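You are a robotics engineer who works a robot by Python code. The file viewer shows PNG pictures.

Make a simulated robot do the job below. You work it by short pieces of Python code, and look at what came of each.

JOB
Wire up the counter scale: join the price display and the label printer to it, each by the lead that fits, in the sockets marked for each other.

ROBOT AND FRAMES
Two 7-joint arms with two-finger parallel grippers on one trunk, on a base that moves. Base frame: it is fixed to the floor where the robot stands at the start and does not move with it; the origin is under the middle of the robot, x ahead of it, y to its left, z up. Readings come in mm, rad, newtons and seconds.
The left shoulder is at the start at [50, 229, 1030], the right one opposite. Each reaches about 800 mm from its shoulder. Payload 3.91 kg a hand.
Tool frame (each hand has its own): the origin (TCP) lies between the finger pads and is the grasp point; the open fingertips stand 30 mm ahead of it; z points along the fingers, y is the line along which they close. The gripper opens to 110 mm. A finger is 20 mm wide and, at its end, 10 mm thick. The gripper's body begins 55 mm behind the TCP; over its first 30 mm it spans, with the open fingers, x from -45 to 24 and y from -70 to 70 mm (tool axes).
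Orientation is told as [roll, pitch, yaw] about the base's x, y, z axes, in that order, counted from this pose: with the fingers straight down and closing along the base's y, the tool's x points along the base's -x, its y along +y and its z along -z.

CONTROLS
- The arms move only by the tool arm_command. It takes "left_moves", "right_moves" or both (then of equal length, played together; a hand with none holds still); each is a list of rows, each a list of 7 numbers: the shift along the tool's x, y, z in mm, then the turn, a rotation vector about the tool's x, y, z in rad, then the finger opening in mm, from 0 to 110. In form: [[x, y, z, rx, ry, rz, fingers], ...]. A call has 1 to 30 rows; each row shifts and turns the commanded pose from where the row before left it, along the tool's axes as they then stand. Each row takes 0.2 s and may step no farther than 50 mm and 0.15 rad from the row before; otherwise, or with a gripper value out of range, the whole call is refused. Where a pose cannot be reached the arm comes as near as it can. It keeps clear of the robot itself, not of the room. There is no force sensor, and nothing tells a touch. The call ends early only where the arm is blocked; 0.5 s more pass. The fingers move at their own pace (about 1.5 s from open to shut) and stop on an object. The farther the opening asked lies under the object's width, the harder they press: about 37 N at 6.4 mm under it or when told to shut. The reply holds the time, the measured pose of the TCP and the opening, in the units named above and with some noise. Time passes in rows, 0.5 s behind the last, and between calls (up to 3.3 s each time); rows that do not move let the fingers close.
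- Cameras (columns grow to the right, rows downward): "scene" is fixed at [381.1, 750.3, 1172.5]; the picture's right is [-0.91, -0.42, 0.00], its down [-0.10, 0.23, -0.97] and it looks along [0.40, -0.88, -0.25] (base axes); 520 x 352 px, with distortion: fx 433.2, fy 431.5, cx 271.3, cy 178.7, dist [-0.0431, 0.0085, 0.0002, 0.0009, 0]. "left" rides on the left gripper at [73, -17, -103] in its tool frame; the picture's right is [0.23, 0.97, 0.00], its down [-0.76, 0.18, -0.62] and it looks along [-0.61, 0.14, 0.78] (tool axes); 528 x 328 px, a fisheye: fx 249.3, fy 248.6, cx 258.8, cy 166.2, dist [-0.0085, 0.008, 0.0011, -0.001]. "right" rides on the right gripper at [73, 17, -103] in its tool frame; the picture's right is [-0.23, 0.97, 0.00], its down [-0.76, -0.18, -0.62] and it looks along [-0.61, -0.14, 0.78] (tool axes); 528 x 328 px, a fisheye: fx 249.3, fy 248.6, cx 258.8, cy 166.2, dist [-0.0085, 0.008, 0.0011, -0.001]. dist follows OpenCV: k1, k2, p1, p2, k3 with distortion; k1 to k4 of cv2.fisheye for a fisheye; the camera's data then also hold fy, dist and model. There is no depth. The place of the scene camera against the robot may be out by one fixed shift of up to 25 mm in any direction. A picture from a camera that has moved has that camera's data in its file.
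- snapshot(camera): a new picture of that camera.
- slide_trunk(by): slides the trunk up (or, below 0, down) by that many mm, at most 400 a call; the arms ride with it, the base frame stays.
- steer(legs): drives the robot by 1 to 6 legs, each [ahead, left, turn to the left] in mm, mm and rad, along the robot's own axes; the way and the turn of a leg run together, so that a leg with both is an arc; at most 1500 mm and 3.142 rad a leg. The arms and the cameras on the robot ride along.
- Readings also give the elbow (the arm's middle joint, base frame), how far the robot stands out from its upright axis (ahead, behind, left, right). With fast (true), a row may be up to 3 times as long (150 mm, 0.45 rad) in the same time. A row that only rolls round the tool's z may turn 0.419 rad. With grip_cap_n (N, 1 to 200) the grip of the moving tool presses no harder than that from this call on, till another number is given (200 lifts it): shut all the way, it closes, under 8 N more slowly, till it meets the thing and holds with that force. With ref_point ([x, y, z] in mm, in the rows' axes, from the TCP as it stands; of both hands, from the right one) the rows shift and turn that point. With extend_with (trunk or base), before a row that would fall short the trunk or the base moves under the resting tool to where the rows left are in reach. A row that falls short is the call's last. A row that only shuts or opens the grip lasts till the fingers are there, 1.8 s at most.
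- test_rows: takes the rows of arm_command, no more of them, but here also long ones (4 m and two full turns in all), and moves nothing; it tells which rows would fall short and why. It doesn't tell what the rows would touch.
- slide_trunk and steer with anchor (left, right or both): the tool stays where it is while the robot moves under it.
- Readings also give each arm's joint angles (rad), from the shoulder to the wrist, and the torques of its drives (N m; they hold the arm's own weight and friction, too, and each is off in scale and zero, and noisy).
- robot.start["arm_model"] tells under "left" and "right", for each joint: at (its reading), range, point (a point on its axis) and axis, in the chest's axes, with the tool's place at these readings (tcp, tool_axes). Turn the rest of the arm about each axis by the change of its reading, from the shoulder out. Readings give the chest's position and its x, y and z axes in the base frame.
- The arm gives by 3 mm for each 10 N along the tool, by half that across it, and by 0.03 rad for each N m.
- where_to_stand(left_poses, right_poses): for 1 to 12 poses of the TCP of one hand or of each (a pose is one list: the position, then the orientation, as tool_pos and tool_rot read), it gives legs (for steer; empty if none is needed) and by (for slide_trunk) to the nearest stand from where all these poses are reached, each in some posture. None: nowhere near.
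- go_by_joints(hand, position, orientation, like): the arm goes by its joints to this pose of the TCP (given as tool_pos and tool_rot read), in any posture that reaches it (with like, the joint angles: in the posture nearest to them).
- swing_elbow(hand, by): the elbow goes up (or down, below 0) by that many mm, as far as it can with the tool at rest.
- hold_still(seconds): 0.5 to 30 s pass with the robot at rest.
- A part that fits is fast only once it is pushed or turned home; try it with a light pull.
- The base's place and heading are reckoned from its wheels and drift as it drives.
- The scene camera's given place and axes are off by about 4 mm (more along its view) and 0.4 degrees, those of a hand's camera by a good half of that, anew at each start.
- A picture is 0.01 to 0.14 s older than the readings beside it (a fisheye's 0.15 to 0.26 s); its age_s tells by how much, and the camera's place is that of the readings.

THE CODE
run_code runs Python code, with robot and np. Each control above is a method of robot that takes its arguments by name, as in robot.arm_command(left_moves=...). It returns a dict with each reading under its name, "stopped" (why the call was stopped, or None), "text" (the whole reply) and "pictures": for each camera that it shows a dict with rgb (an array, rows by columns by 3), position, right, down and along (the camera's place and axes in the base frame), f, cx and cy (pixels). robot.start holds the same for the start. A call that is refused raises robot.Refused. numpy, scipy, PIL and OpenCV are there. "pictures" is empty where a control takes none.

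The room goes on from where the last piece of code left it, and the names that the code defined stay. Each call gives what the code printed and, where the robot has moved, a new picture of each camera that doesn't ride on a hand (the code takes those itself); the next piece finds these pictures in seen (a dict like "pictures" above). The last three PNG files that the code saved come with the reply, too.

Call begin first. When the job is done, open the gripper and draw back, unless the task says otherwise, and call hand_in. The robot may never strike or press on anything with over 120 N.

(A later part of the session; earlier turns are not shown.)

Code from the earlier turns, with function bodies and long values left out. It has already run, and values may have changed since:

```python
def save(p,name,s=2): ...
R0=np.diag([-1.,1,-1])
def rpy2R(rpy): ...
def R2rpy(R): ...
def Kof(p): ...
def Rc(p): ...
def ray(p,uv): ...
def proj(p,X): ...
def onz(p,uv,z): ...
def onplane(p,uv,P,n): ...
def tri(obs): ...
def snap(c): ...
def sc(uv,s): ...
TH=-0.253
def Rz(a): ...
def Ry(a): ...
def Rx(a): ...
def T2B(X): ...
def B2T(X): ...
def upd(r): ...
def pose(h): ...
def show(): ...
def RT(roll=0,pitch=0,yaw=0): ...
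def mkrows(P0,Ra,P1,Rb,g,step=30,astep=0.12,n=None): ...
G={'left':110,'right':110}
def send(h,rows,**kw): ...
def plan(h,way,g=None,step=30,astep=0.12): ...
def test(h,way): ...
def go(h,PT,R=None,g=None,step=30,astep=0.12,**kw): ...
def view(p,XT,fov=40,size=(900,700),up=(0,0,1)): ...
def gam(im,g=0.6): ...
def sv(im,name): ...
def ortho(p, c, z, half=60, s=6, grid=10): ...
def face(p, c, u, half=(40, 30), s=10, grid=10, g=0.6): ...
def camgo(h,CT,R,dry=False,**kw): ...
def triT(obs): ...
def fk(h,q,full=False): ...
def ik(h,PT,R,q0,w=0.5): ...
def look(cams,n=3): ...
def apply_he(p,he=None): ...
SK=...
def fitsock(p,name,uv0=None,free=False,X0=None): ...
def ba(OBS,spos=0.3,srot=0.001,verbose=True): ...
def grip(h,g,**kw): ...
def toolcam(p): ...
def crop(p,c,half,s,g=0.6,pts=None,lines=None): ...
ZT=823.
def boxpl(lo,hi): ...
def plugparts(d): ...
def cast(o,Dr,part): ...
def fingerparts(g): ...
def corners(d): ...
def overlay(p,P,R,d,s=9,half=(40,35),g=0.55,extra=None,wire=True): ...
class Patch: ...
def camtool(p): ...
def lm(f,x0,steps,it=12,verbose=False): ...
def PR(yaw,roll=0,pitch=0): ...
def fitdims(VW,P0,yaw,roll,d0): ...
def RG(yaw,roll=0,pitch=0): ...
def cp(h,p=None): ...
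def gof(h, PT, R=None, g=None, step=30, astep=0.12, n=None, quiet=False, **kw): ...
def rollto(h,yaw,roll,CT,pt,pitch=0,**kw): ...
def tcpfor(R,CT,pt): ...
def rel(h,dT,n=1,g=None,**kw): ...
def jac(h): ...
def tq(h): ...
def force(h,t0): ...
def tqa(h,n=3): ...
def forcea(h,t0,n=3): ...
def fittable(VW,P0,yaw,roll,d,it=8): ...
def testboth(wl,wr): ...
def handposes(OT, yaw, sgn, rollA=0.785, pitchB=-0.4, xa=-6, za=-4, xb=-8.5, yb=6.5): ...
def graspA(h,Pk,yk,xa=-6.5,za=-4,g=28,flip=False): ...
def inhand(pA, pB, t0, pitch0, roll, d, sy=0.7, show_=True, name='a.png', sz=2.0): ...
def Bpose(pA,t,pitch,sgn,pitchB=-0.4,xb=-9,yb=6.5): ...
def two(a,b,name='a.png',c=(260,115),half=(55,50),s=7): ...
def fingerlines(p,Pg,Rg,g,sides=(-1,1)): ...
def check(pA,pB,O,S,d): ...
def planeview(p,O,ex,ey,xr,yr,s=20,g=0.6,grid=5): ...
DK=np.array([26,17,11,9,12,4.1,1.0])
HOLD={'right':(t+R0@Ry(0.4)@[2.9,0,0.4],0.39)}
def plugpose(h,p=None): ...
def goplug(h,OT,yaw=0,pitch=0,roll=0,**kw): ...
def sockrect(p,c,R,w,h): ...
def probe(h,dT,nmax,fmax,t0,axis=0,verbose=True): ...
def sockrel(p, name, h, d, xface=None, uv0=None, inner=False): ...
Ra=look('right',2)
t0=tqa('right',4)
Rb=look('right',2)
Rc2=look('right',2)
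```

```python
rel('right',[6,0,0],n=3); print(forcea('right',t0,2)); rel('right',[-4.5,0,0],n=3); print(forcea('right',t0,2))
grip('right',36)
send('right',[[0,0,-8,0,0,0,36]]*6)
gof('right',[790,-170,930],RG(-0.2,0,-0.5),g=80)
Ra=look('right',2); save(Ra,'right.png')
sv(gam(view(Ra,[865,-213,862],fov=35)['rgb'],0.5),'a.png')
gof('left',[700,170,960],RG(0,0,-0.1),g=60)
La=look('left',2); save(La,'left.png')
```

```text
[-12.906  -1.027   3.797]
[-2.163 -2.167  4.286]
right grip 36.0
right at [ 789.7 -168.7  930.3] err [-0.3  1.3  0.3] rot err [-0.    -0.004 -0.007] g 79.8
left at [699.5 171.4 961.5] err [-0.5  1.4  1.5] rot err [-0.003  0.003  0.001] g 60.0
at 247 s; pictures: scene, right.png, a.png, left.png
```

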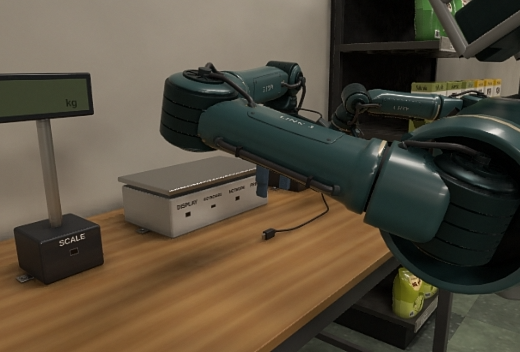

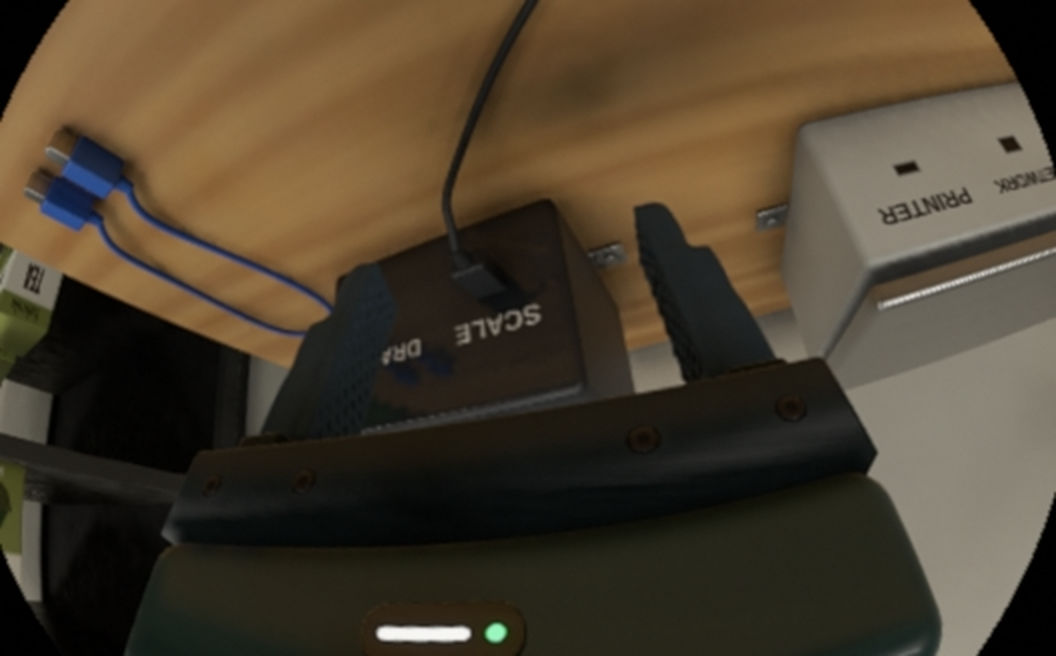

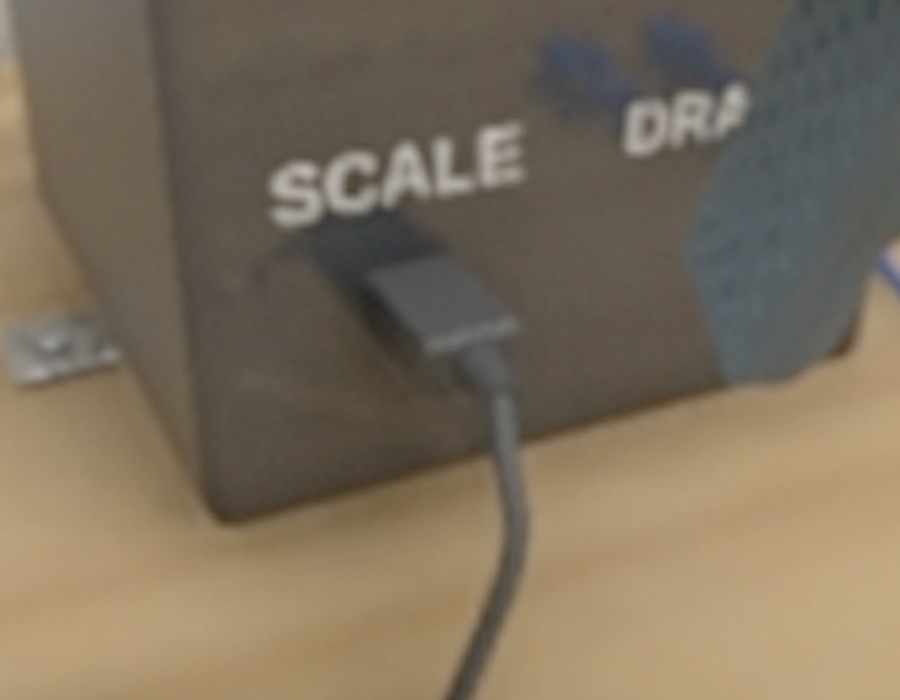

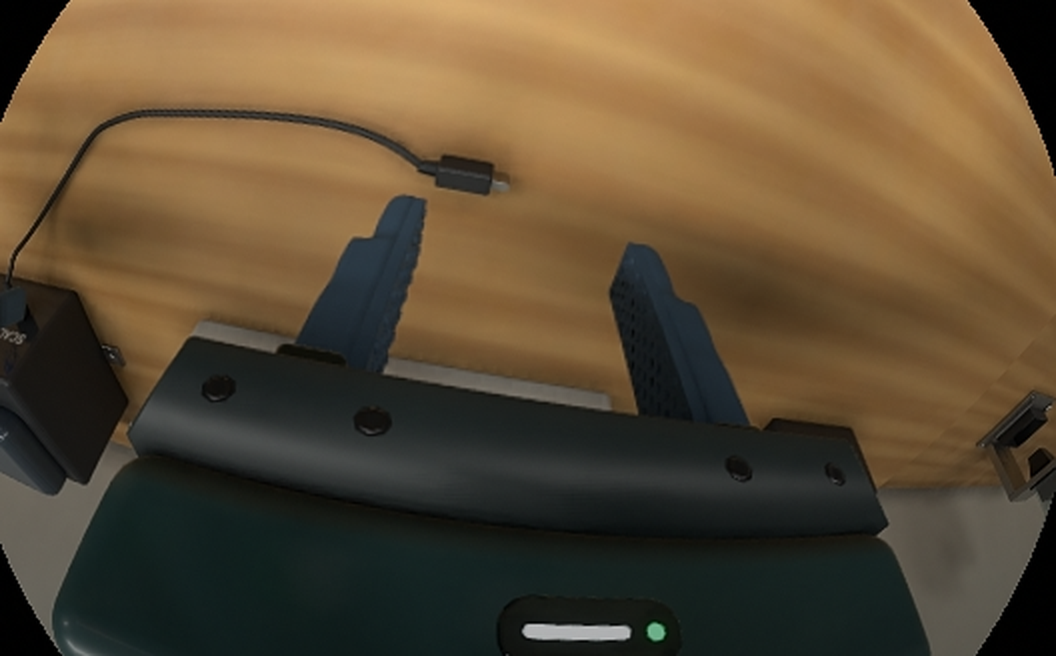

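```python
Pf=onz(La,sc([492,185],2),ZT+17); Pr=onz(La,sc([437,177],2),ZT+17); d=B2T(Pf-Pr); yk=np.arctan2(d[1],d[0]); print(B2T(Pf),B2T(Pr),yk)
Pk,yk=fittable([La],Pf-[0,0,8.5],yk,np.pi/2,DK)
gof('right',[740,-200,960],RG(0,0,-0.4))
gof('left',B2T(Pk)+[0,0,70],RG(yk),g=28)
Lb=look('left',2)
Pk,yk=fittable([Lb],Pk,yk,np.pi/2,DK)
sv(np.hstack([overlay(p,Pk,PR(yk,np.pi/2),DK) for p in(La,Lb)]),'a.png'); show()
```

```text
[728.851 159.978 840.   ] [730.121 133.034 840.   ] 1.6178766050086149
plug [729.7 159.1 831.5] yaw 1.584 rms 3.03
right at [ 740.9 -200.3  961.5] err [ 0.9 -0.3  1.5] rot err [0.003 0.001 0.005] g 79.8
left at [732.2 160.5 900.5] err [ 2.4  1.4 -1. ] rot err [ 0.001  0.002 -0.002] g 27.7
plug [732.3 158.3 831.5] yaw 1.564 rms 3.66
left T [731.5 161.  900.9] rpyT [ 0.002 -0.001  1.585] g 27.7 q [1.794, 0.236, -1.693, 1.433, -1.346, 1.534, -0.375] elb [ 599.  431. 1098.]
right T [ 741.6 -200.6  962.5] rpyT [ 0.004 -0.399  0.002] g 79.8 q [1.813, 1.204, -1.529, 1.838, -1.648, 1.484, -2.512] elb [ 424. -361. 1067.]
base [249.2 149.    0. ] -0.255 chest z 1032.0 out [538.0, 295.0, 344.0, 574.0]
at 252 s; pictures: scene, a.png
```

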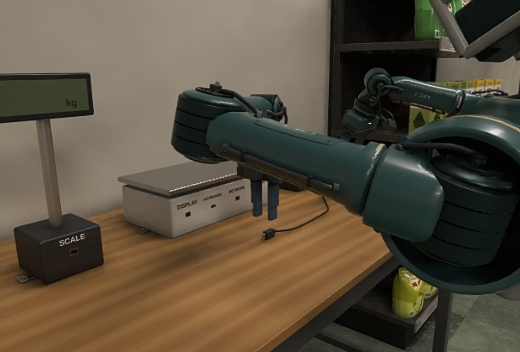

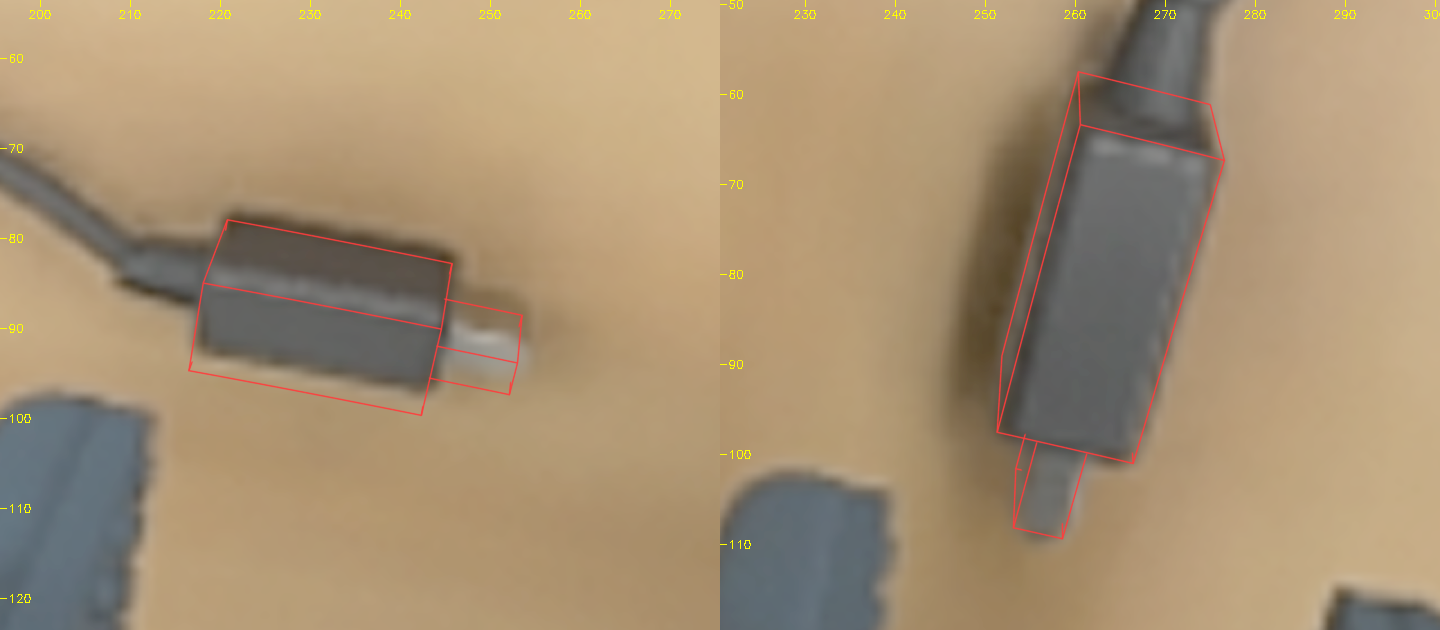

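```python
Pk=T2B([731.5,158.7,831.5])
PA,RA=graspA('left',Pk,1.57,xa=-6)
Lb=look('left',1)
grip('left',0,grip_cap_n=25)
rel('left',[0,-8,22],n=4)
gof('left',[745,80,895],RG(0.8),step=10,astep=0.1)
gof('left',[745,75,900],RG(0),step=10,astep=0.1)
PA,RA,PB,RB=handposes([740,65,880],0,-1)
G['right']=34
testboth([(PA,RA),(PA,RA),(PA,RA)],[(PB-B2T(RB[:,2])*100,RB),(PB-B2T(RB[:,2])*40,RB),(PB,RB)])
Lc=look('left',1); save(Lc,'left.png'); sv(overlay(Lb,Pk,PR(1.57,np.pi/2),DK),'a.png')
```

```text
left at [732.4 161.9 877.5] err [ 0.9 -0.8 -2. ] rot err [ 0.002 -0.     0.002] g 27.7
left at [731.1 164.1 865.7] err [-0.4  1.4  3.2] rot err [-0.    -0.001  0.001] g 27.7
left at [732.1 160.6 856.4] err [ 0.6 -2.1 -1.1] rot err [0.002 0.    0.001] g 27.7
left grip 11.0
left at [747.2  80.6 893.3] err [ 2.2  0.6 -1.7] rot err [-0.001  0.002 -0.005] g 11.0
left at [743.3  74.4 898.8] err [-1.7 -0.6 -1.2] rot err [-0.001  0.003  0.001] g 11.0
every row is in reach
at 262 s; pictures: scene, left.png, a.png
```

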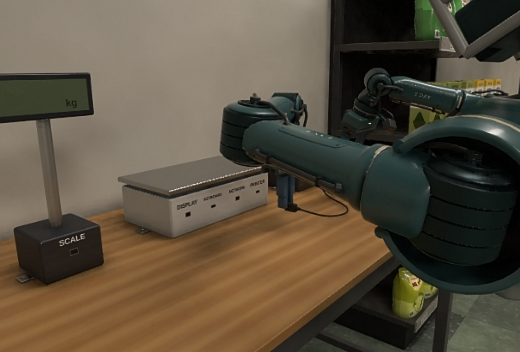

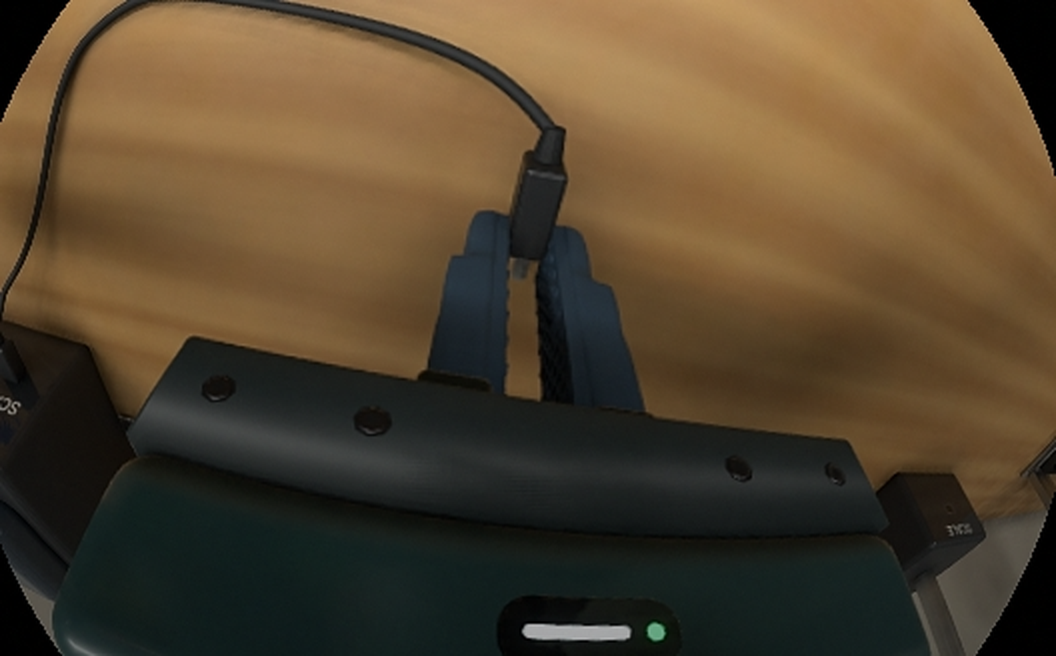

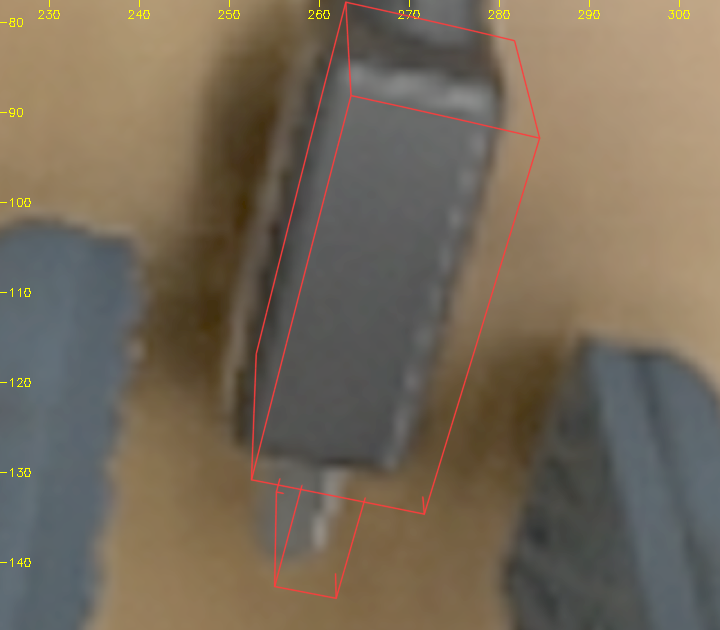

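```python
gof('left',PA,RA,step=10,astep=0.08)
La=look('left',1)
PB,RB,O,S=Bpose(La,[3,0.3,26.5],0,-1)
SB=S@Rx(np.pi/2); upB=B2T(SB[:,2]); fw=B2T(S[:,0])
go('right',PB+upB*100-fw*20,RB,g=34)
gof('right',PB+upB*50-fw*5,RB,step=15)
La,Ra=look(['left','right'],2)
save(La,'left.png');save(Ra,'right.png'); check(La,Ra,O,S,DK); show()
```

```text
left at [745.1  84.5 901.2] err [1.1 1.1 2.8] rot err [ 0.    -0.004  0.001] g 11.0
right at [691.1 -19.2 964. ] [ 0.824 -0.279 -0.289] g 33.9
right at [707.3  19.3 928.8] err [ 0.2  0.8 -0.9] rot err [ 0.007 -0.     0.002] g 33.9
left T [744.1  84.2 900.1] rpyT [-0.781 -0.004 -0.001] g 11.0 q [1.417, 0.38, -1.344, 1.515, -1.354, 1.035, -2.108] elb [593. 475. 988.]
right T [707.7  19.6 929.6] rpyT [ 0.836 -0.279 -0.289] g 33.9 q [1.567, 1.105, -1.494, 2.108, -1.496, 0.766, -1.988] elb [ 454. -349. 1032.]
base [249.2 149.    0. ] -0.255 chest z 1031.1 out [540.0, 295.0, 392.0, 559.0]
at 269 s; pictures: scene, left.png, right.png, a.png
```

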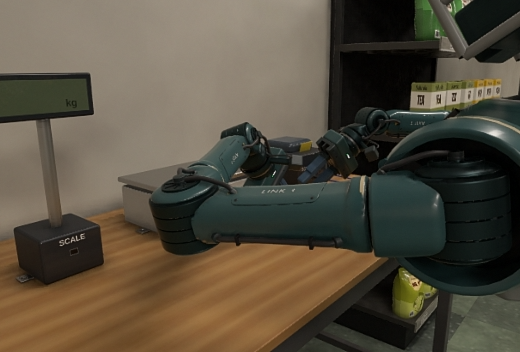

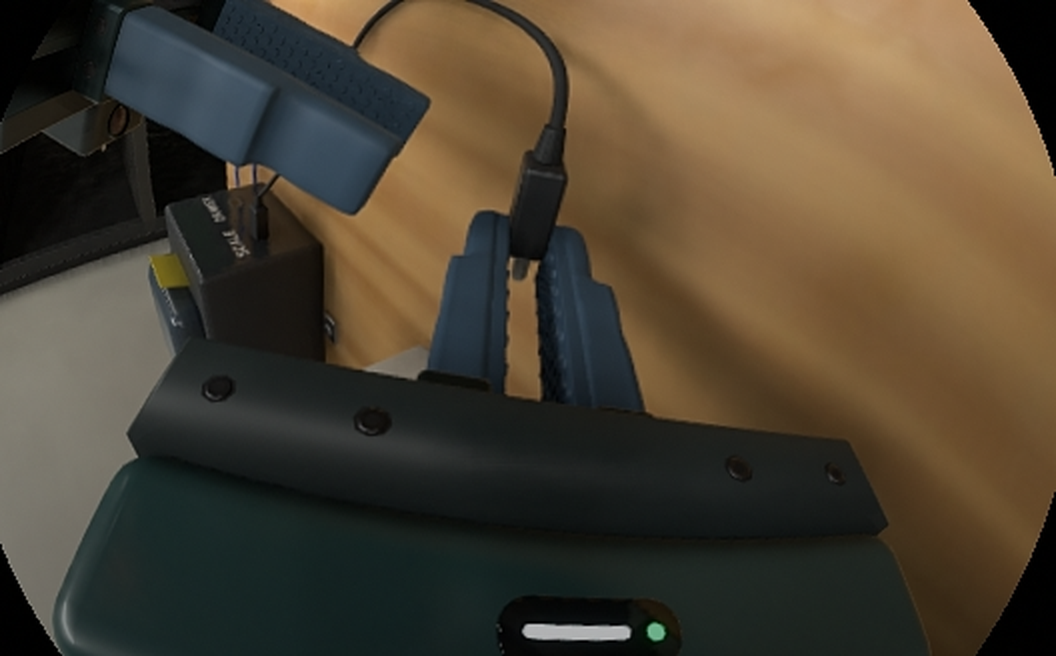

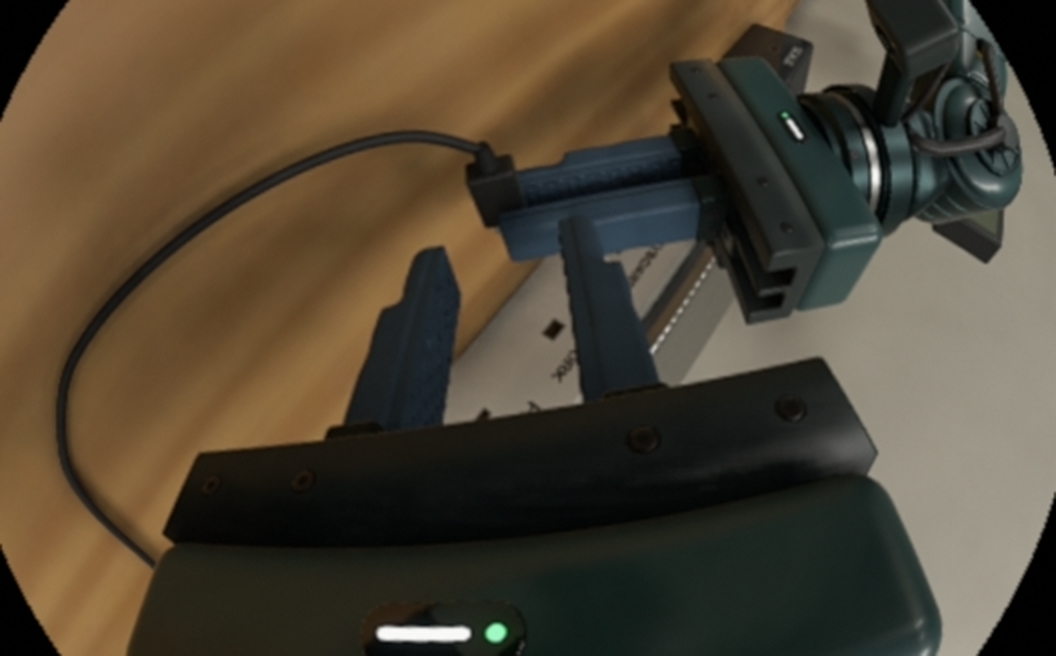

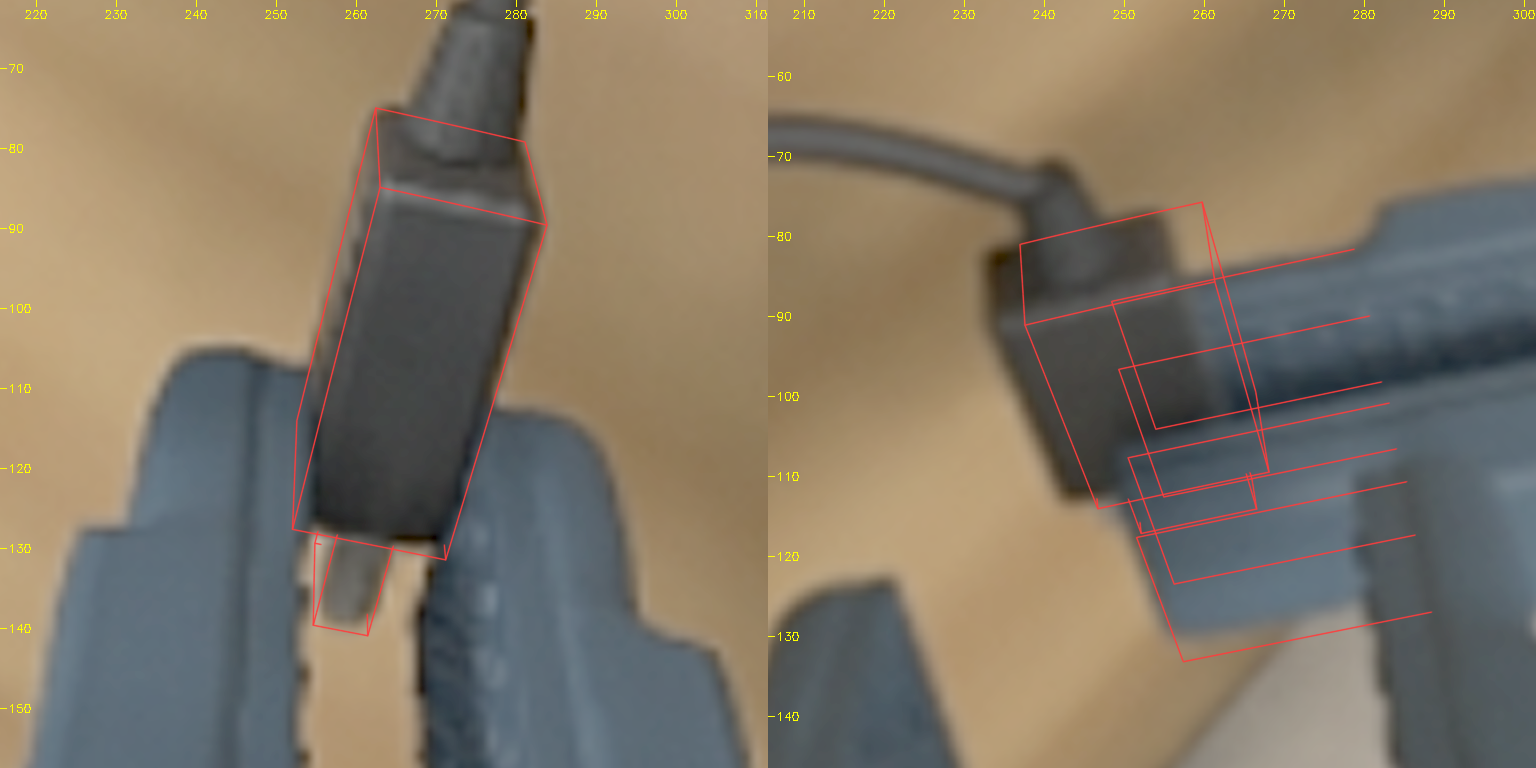

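```python
PB,RB,O,S=Bpose(La,[2.4,0.5,28.5],0,-1)
gof('right',PB+upB*22-fw*4,RB,step=8)
gof('right',PB+upB*7-fw*3,RB,step=4)
La,Ra=look(['left','right'],2); check(La,Ra,O,S,DK)
```

```text
right at [708.4  37.6 908.4] err [-0.3  0.7  0.3] rot err [-0.002  0.007 -0.006] g 33.9
right at [709.9  47.5 898.2] err [ 0.1 -0.1  0.7] rot err [-0.002 -0.007  0.   ] g 33.9
at 273 s; pictures: scene, a.png
```

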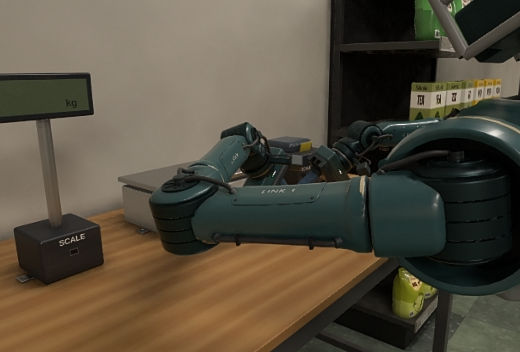

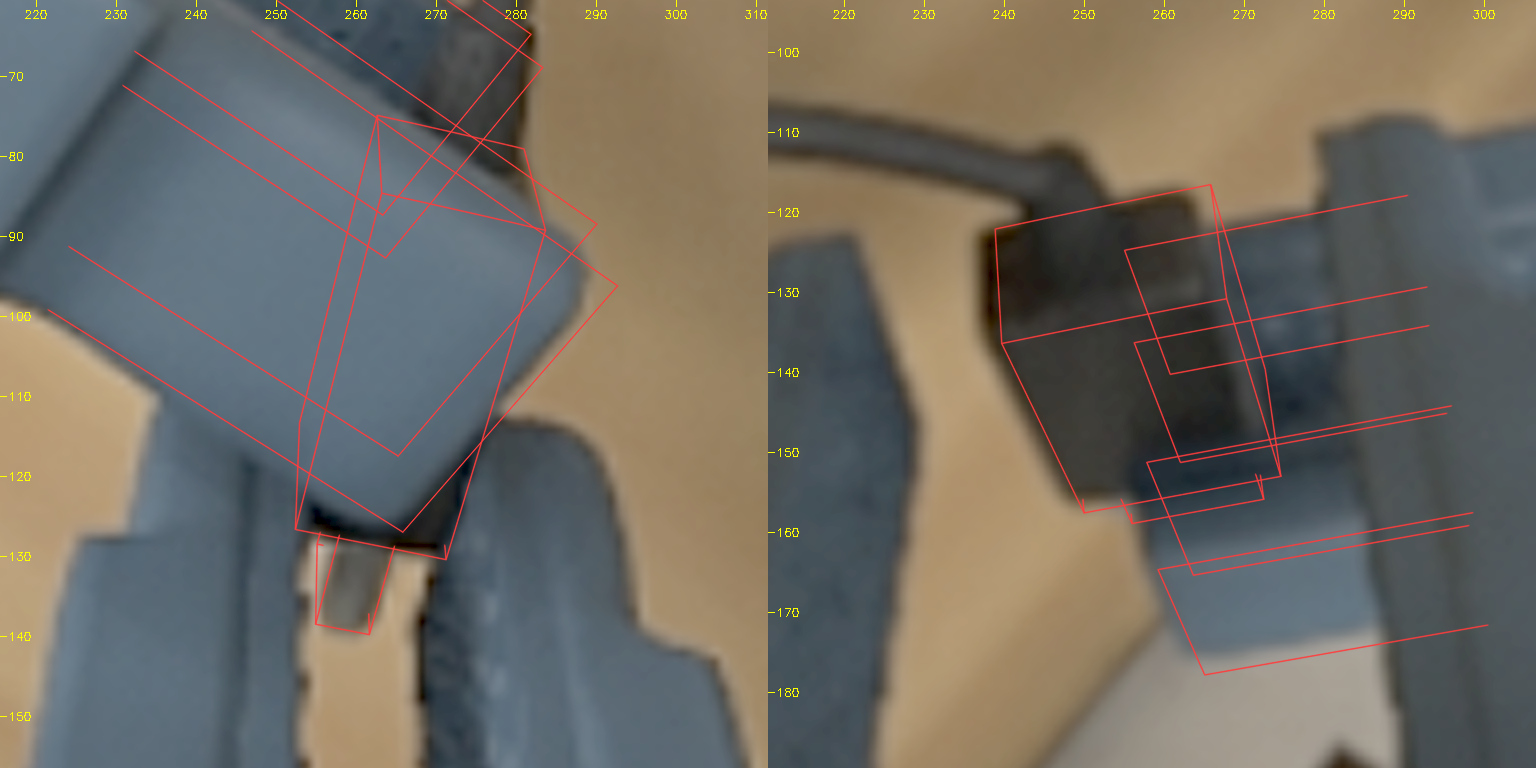

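```python
rel('right',-upB*7.3+fw*0.5+B2T(RB[:,1])*(-1.2),n=3,g=28)
La,Ra=look(['left','right'],1)
grip('right',0,grip_cap_n=45)
Lb,Rb=look(['left','right'],1)
grip('left',26)
send('left',[[0,0,-4,0,0,0,26]]*4+[[-2,0,-10,0,0,0,26]]*3)
send('left',[[-8,4,0,0,0,0,60]]*4); G['left']=60
send('left',[[0,0,10,0,0,0,60]]*4)
Lc,Rc_=look(['left','right'],3)
sv(np.vstack([np.hstack([crop(p,(260,115),(50,55),5) for p in r]) for r in((La,Lb,Lc),(Ra,Rb,Rc_))]),'b.png')
HOLD['right']=(np.array([-20.8,-0.6,27.5]),0.4)
P,R=plugpose('right',Rc_); print(R.T@(Lc['position']-P))
sv(np.hstack([planeview(Lc,P+R[:,1]*7,R[:,0],R[:,2],(-22,16),(-16,16)),overlay(Rc_,P,R,DK,s=10,half=(36,32))]),'a.png')
```

```text
right grip 16.8
left grip 25.8
[-27.875 139.105   0.485]
at 282 s; pictures: scene, b.png, a.png
```

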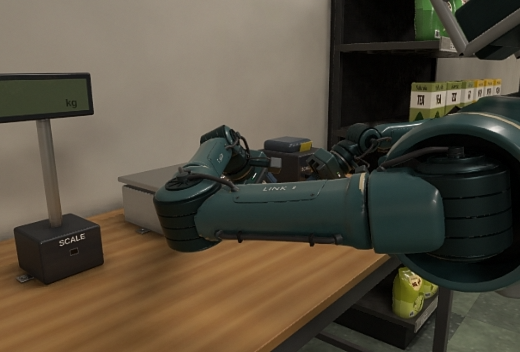

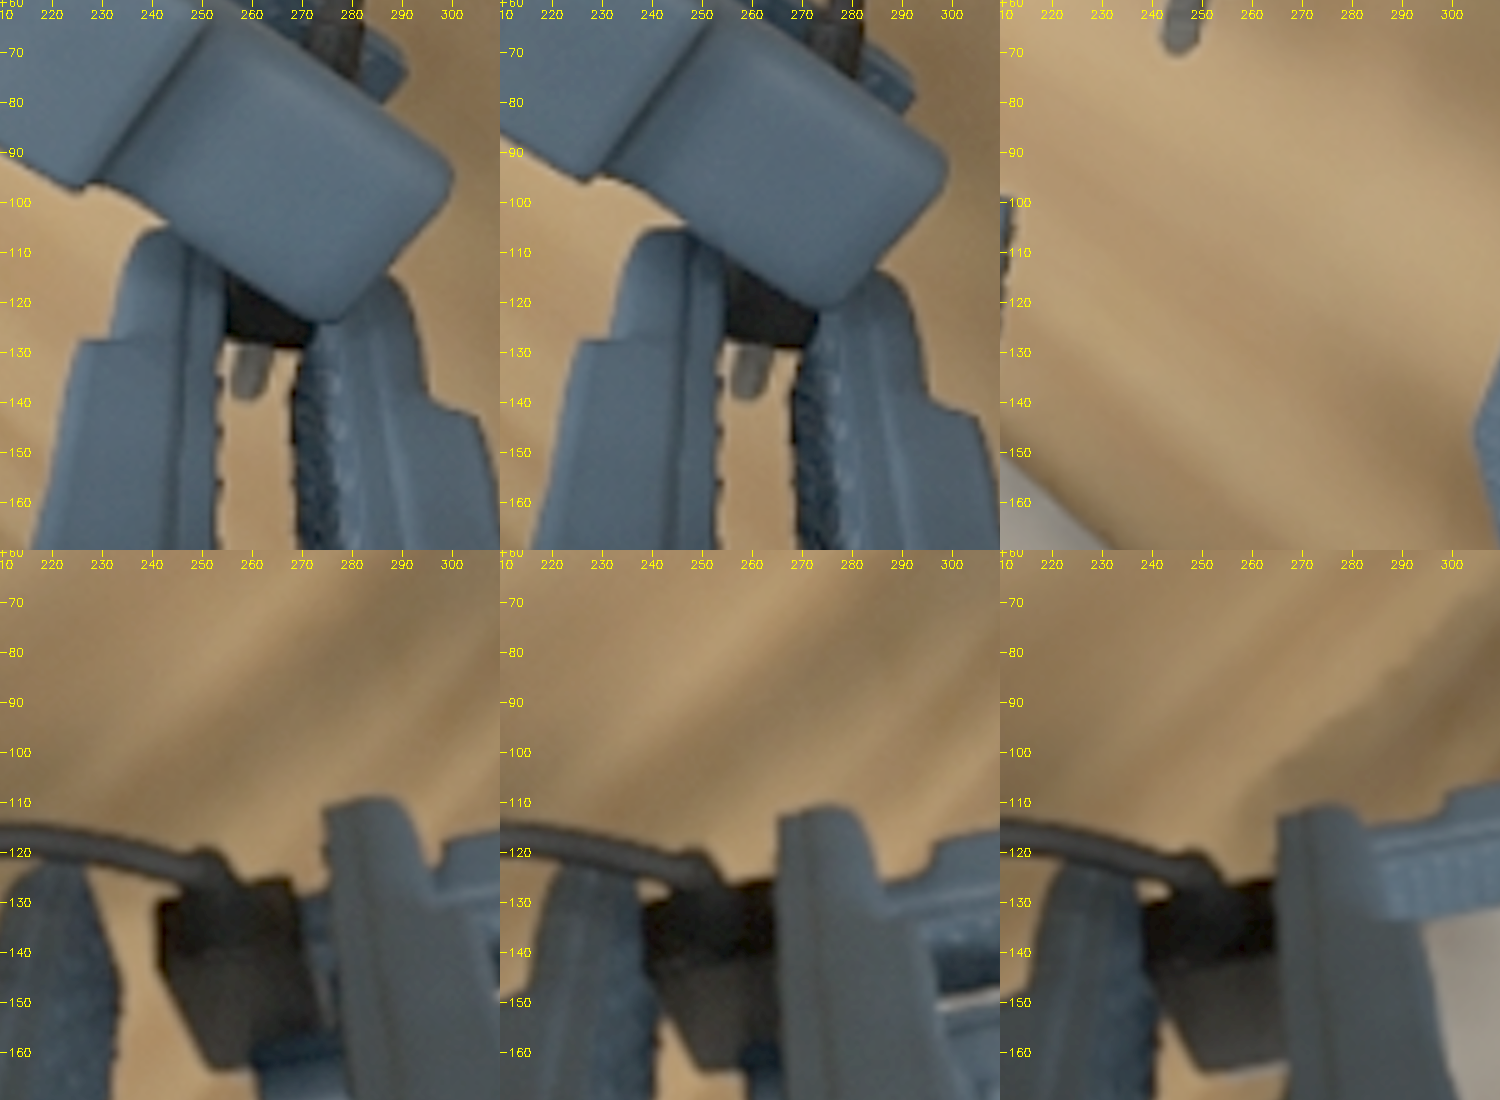

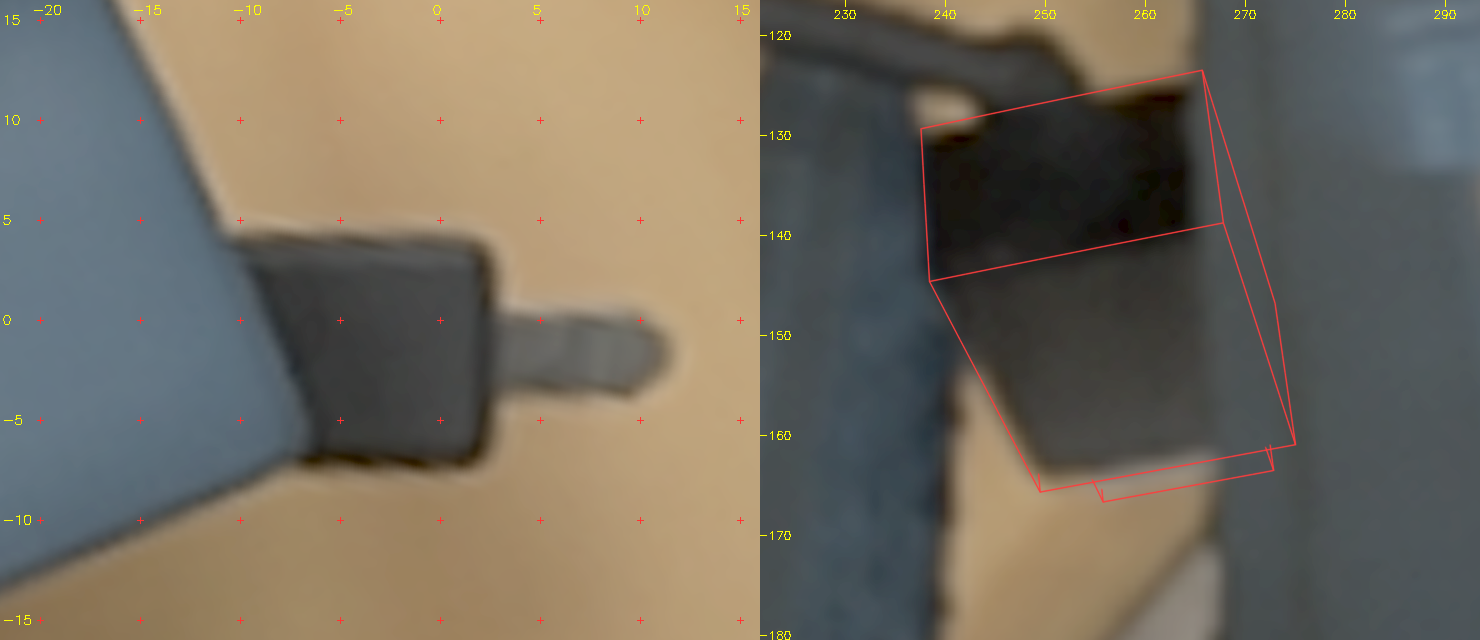

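```python
HOLD['right']=(np.array([-20.8,-0.6,27.5])+R0@Ry(0.4)@[0.5,0,-0.3],0.405)
send('left',[[0,0,-25,0,0,0,60]]*3)
gof('left',[720,260,960],RG(-0.3,0,-0.4))
goplug('right',[790,20,875],step=12,astep=0.08)
goplug('right',[845,6.3+5,865.3-6.5],step=10)
goplug('right',[866,6.3+5,865.3-6.5],step=6)
Ra=look('right',2); P,R=plugpose('right',Ra); print(B2T(P))
sv(np.hstack([overlay(Ra,P,R,DK,s=10,half=(36,40),g=0.55,extra=sockrect(Ra,T2B(SK['PRINTER']),Rz(TH),14.3,6.3)),overlay(Ra,P,R,DK,s=10,half=(36,40),g=0.55,wire=False)]),'a.png'); save(Ra,'right.png')
```

```text
left at [720. 261. 959.] err [-0.  1. -1.] rot err [-0.003  0.003  0.001] g 60.0
right at [758.1  22.  892.6] err [-1.5  1.4  0.2] rot err [0.001 0.    0.005] g 16.8
right at [814.4  12.2 876.1] err [-0.2  0.3 -0.1] rot err [ 0.002  0.002 -0.004] g 16.8
right at [837.2  11.2 876.1] err [ 1.6 -0.7 -0.1] rot err [-0.003 -0.002 -0.004] g 16.8
[867.49   10.638 858.917]
at 291 s; pictures: scene, a.png, right.png
```

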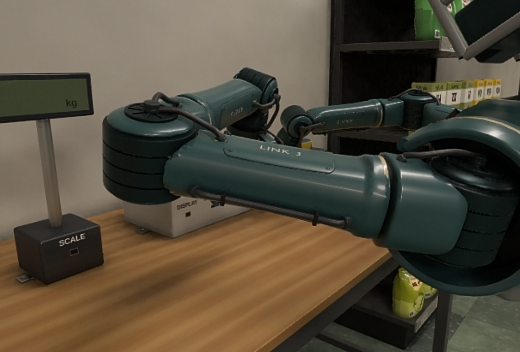

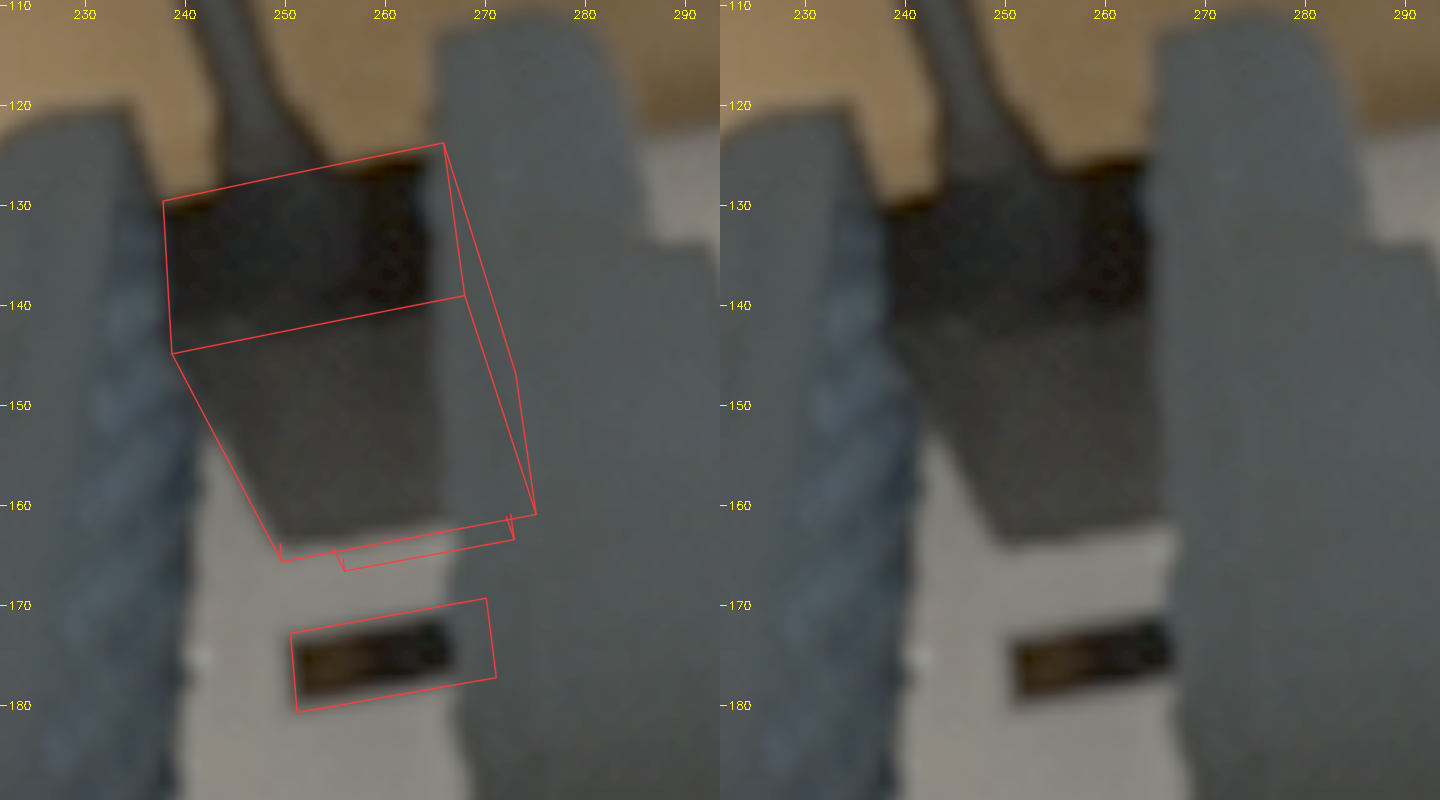

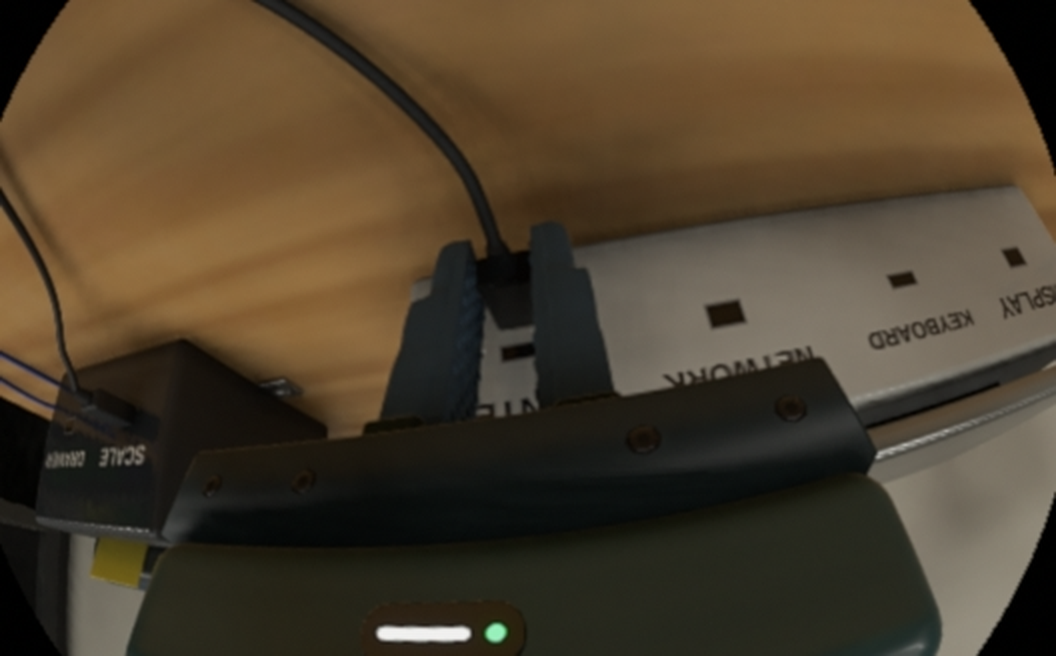

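```python
rel('right',[2.5,0,-0.5],n=2); t0=tqa('right',4)
lg=probe('right',[1,0,0],8,3.5,t0)
Ra=look('right',3)
c,P,R=sockrel(Ra,'PRINTER','right',DK)
sv(overlay(Ra,P,R,DK,s=12,half=(36,40),g=0.55,extra=sockrect(Ra,P+R@c,R,13.2,5.2)),'a.png')
```

```text
0 [871.4  12.  857.9] [840.5  11.3 875.5] F [-0.1 -0.3  0.2]
1 [872.9  11.6 858.7] [843.1  12.  875.8] F [ 0.2 -0.2  0. ]
2 [872.9  11.5 858.8] [843.2  11.9 875.9] F [ 0.1  0.2 -0.3]
3 [872.9  11.9 858.3] [842.4  11.8 876.5] F [-1.5  0.8 -0.1]
4 [873.   11.8 858.3] [842.4  11.7 876.6] F [-4.2  0.4  0. ]
socket in plug frame [ 9.   -4.92  6.93] fit 0.14 n 310 world [881.9   6.9 865.2] plug axis [ 1.    -0.003 -0.   ] [ 0.003  1.    -0.003]
at 299 s; pictures: scene, a.png
```

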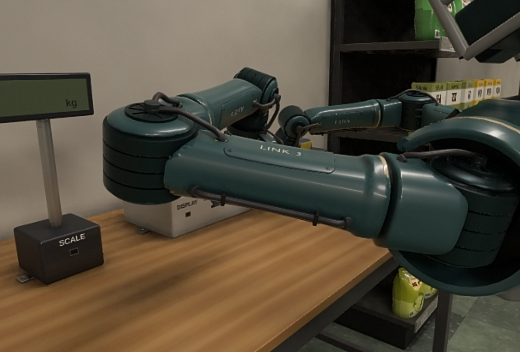

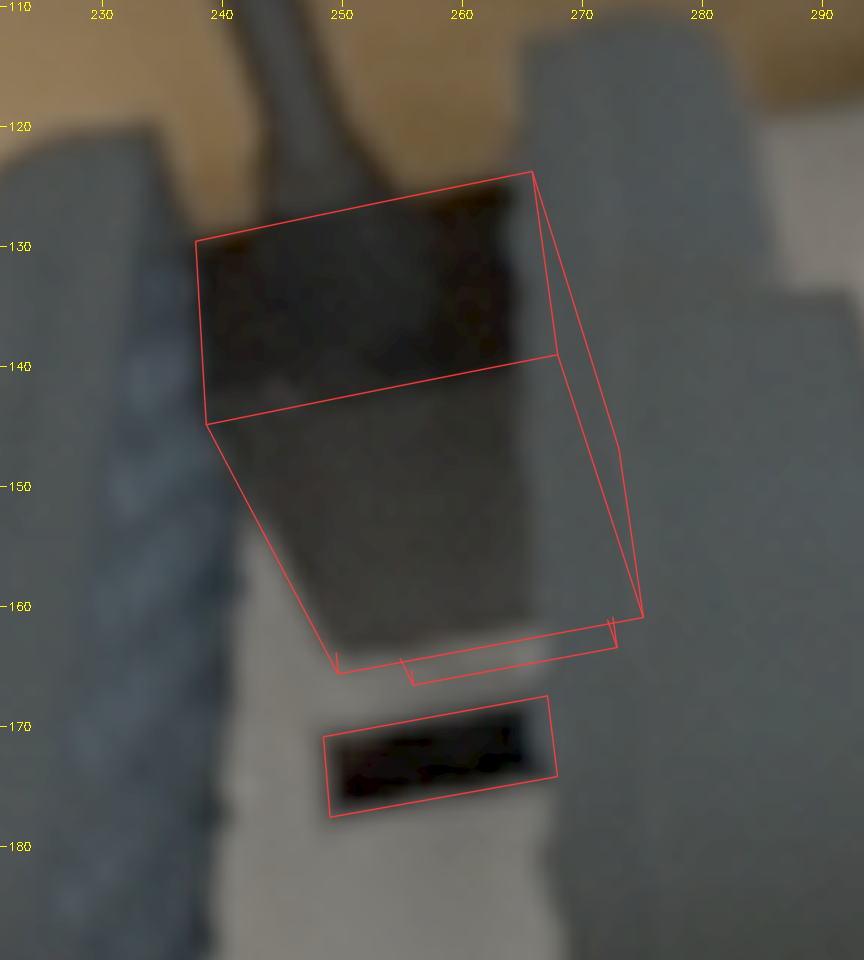

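```python
rel('right',[-3.5,0,0],n=2); rel('right',[0,-4.9,7.2],n=3)
t0=tqa('right',4)
lg=probe('right',[1,0,0],12,12,t0)
Rb=look('right',2); sv(crop(Rb,(258,155),(36,40),10,0.55),'a.png')
```

```text
0 [872.5   4.9 867. ] [841.2   7.2 884. ] F [-0.   0.5  0.4]
1 [873.9   5.7 865.2] [843.5   5.4 884.5] F [-0.2 -0.1  0.4]
2 [873.9   5.7 865.2] [843.5   5.4 884.5] F [-0.5 -0.2  0. ]
3 [875.    5.7 865.8] [843.4   7.3 883.2] F [-2.9 -0.7  0.4]
4 [875.2   5.7 865.8] [843.6   7.3 883.2] F [-4.1 -0.9  0.7]
5 [874.8   6.1 864.4] [845.3   5.8 883.8] F [-4.9 -1.6  0.4]
6 [875.1   6.1 866.9] [846.8   5.5 883.2] F [-5.7 -1.2 -1.4]
7 [876.1   6.2 866.2] [847.1   5.6 883.1] F [-6.5 -0.6  0.4]
8 [877.5   6.9 865. ] [846.5   7.  884.5] F [-8.  -2.1  0.5]
9 [879.    6.3 866.3] [847.    6.9 884.6] F [-9.7 -1.3  0.4]
10 [879.2   6.3 866.3] [847.5   7.9 884.3] F [-10.6  -1.5   0.6]
11 [879.6   7.  865.5] [848.6   6.3 883.8] F [-7.1 -0.8  0. ]
at 314 s; pictures: scene, a.png
```

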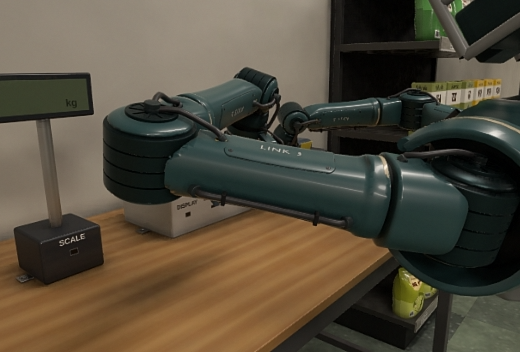

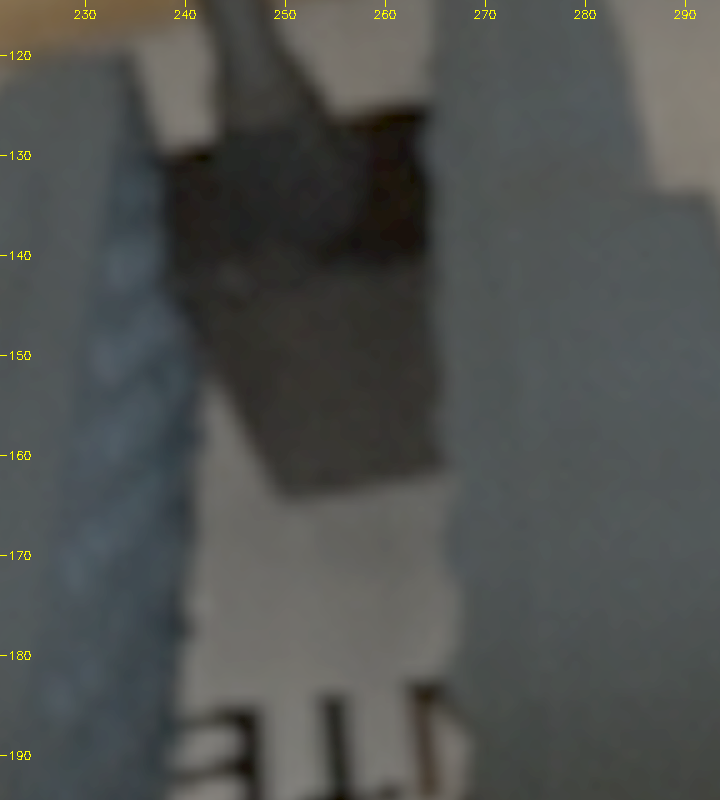

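```python
lg=probe('right',[1,0,0],12,20,t0)
Rb=look('right',2)
def pulltest(h,t0):
    F=forcea(h,t0,2); rel(h,[min(0,F[0]/3.0+1.5),0,0],n=3)
    for i in range(6):
        rel(h,[-1,0,0]); F=forcea(h,t0,3); P,R=plugpose(h); print('pull',B2T(P).round(1),B2T(pose(h)[0]).round(1),F.round(1))
        if F[0]>2.0: break
pulltest('right',t0)
Rc2=look('right',2)
sv(np.hstack([crop(p,(258,155),(36,40),10,0.55) for p in(Rb,Rc2)]),'a.png')
```

```text
0 [880.5   6.6 866.2] [850.5   7.7 884.2] F [-9.3 -1.5  0.8]
1 [882.2   7.  865.3] [850.2   6.3 883.5] F [-8.9 -1.4  0.7]
2 [882.1   8.2 866.6] [852.4   7.6 882.6] F [-9.1 -0.9  0.6]
3 [881.9   6.7 867.1] [852.5   7.7 882.7] F [-13.2  -2.3   0.9]
4 [882.5   5.8 865. ] [852.5   7.7 882.8] F [-15.8  -2.5   0.4]
5 [882.5   5.8 865. ] [852.5   7.7 882.8] F [-15.7  -2.2   0. ]
6 [881.5   6.4 865.9] [852.6   7.7 882.9] F [-18.9  -2.5   0.4]
7 [881.5   6.4 865.9] [852.6   7.8 882.9] F [-21.8  -4.1   0.8]
pull [882.7   7.2 864.8] [852.4   7.6 882.5] [-5.9 -0.4 -0.4]
pull [882.5   6.6 866.1] [852.3   7.6 882.4] [-3.1 -0.5 -0.2]
pull [881.2   5.8 866.5] [852.3   7.6 882.3] [ 0.7  0.3 -0.9]
pull [880.9   7.4 865.6] [852.3   7.5 882.2] [ 2.4  1.9 -0.6]
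at 331 s; pictures: scene, a.png
```

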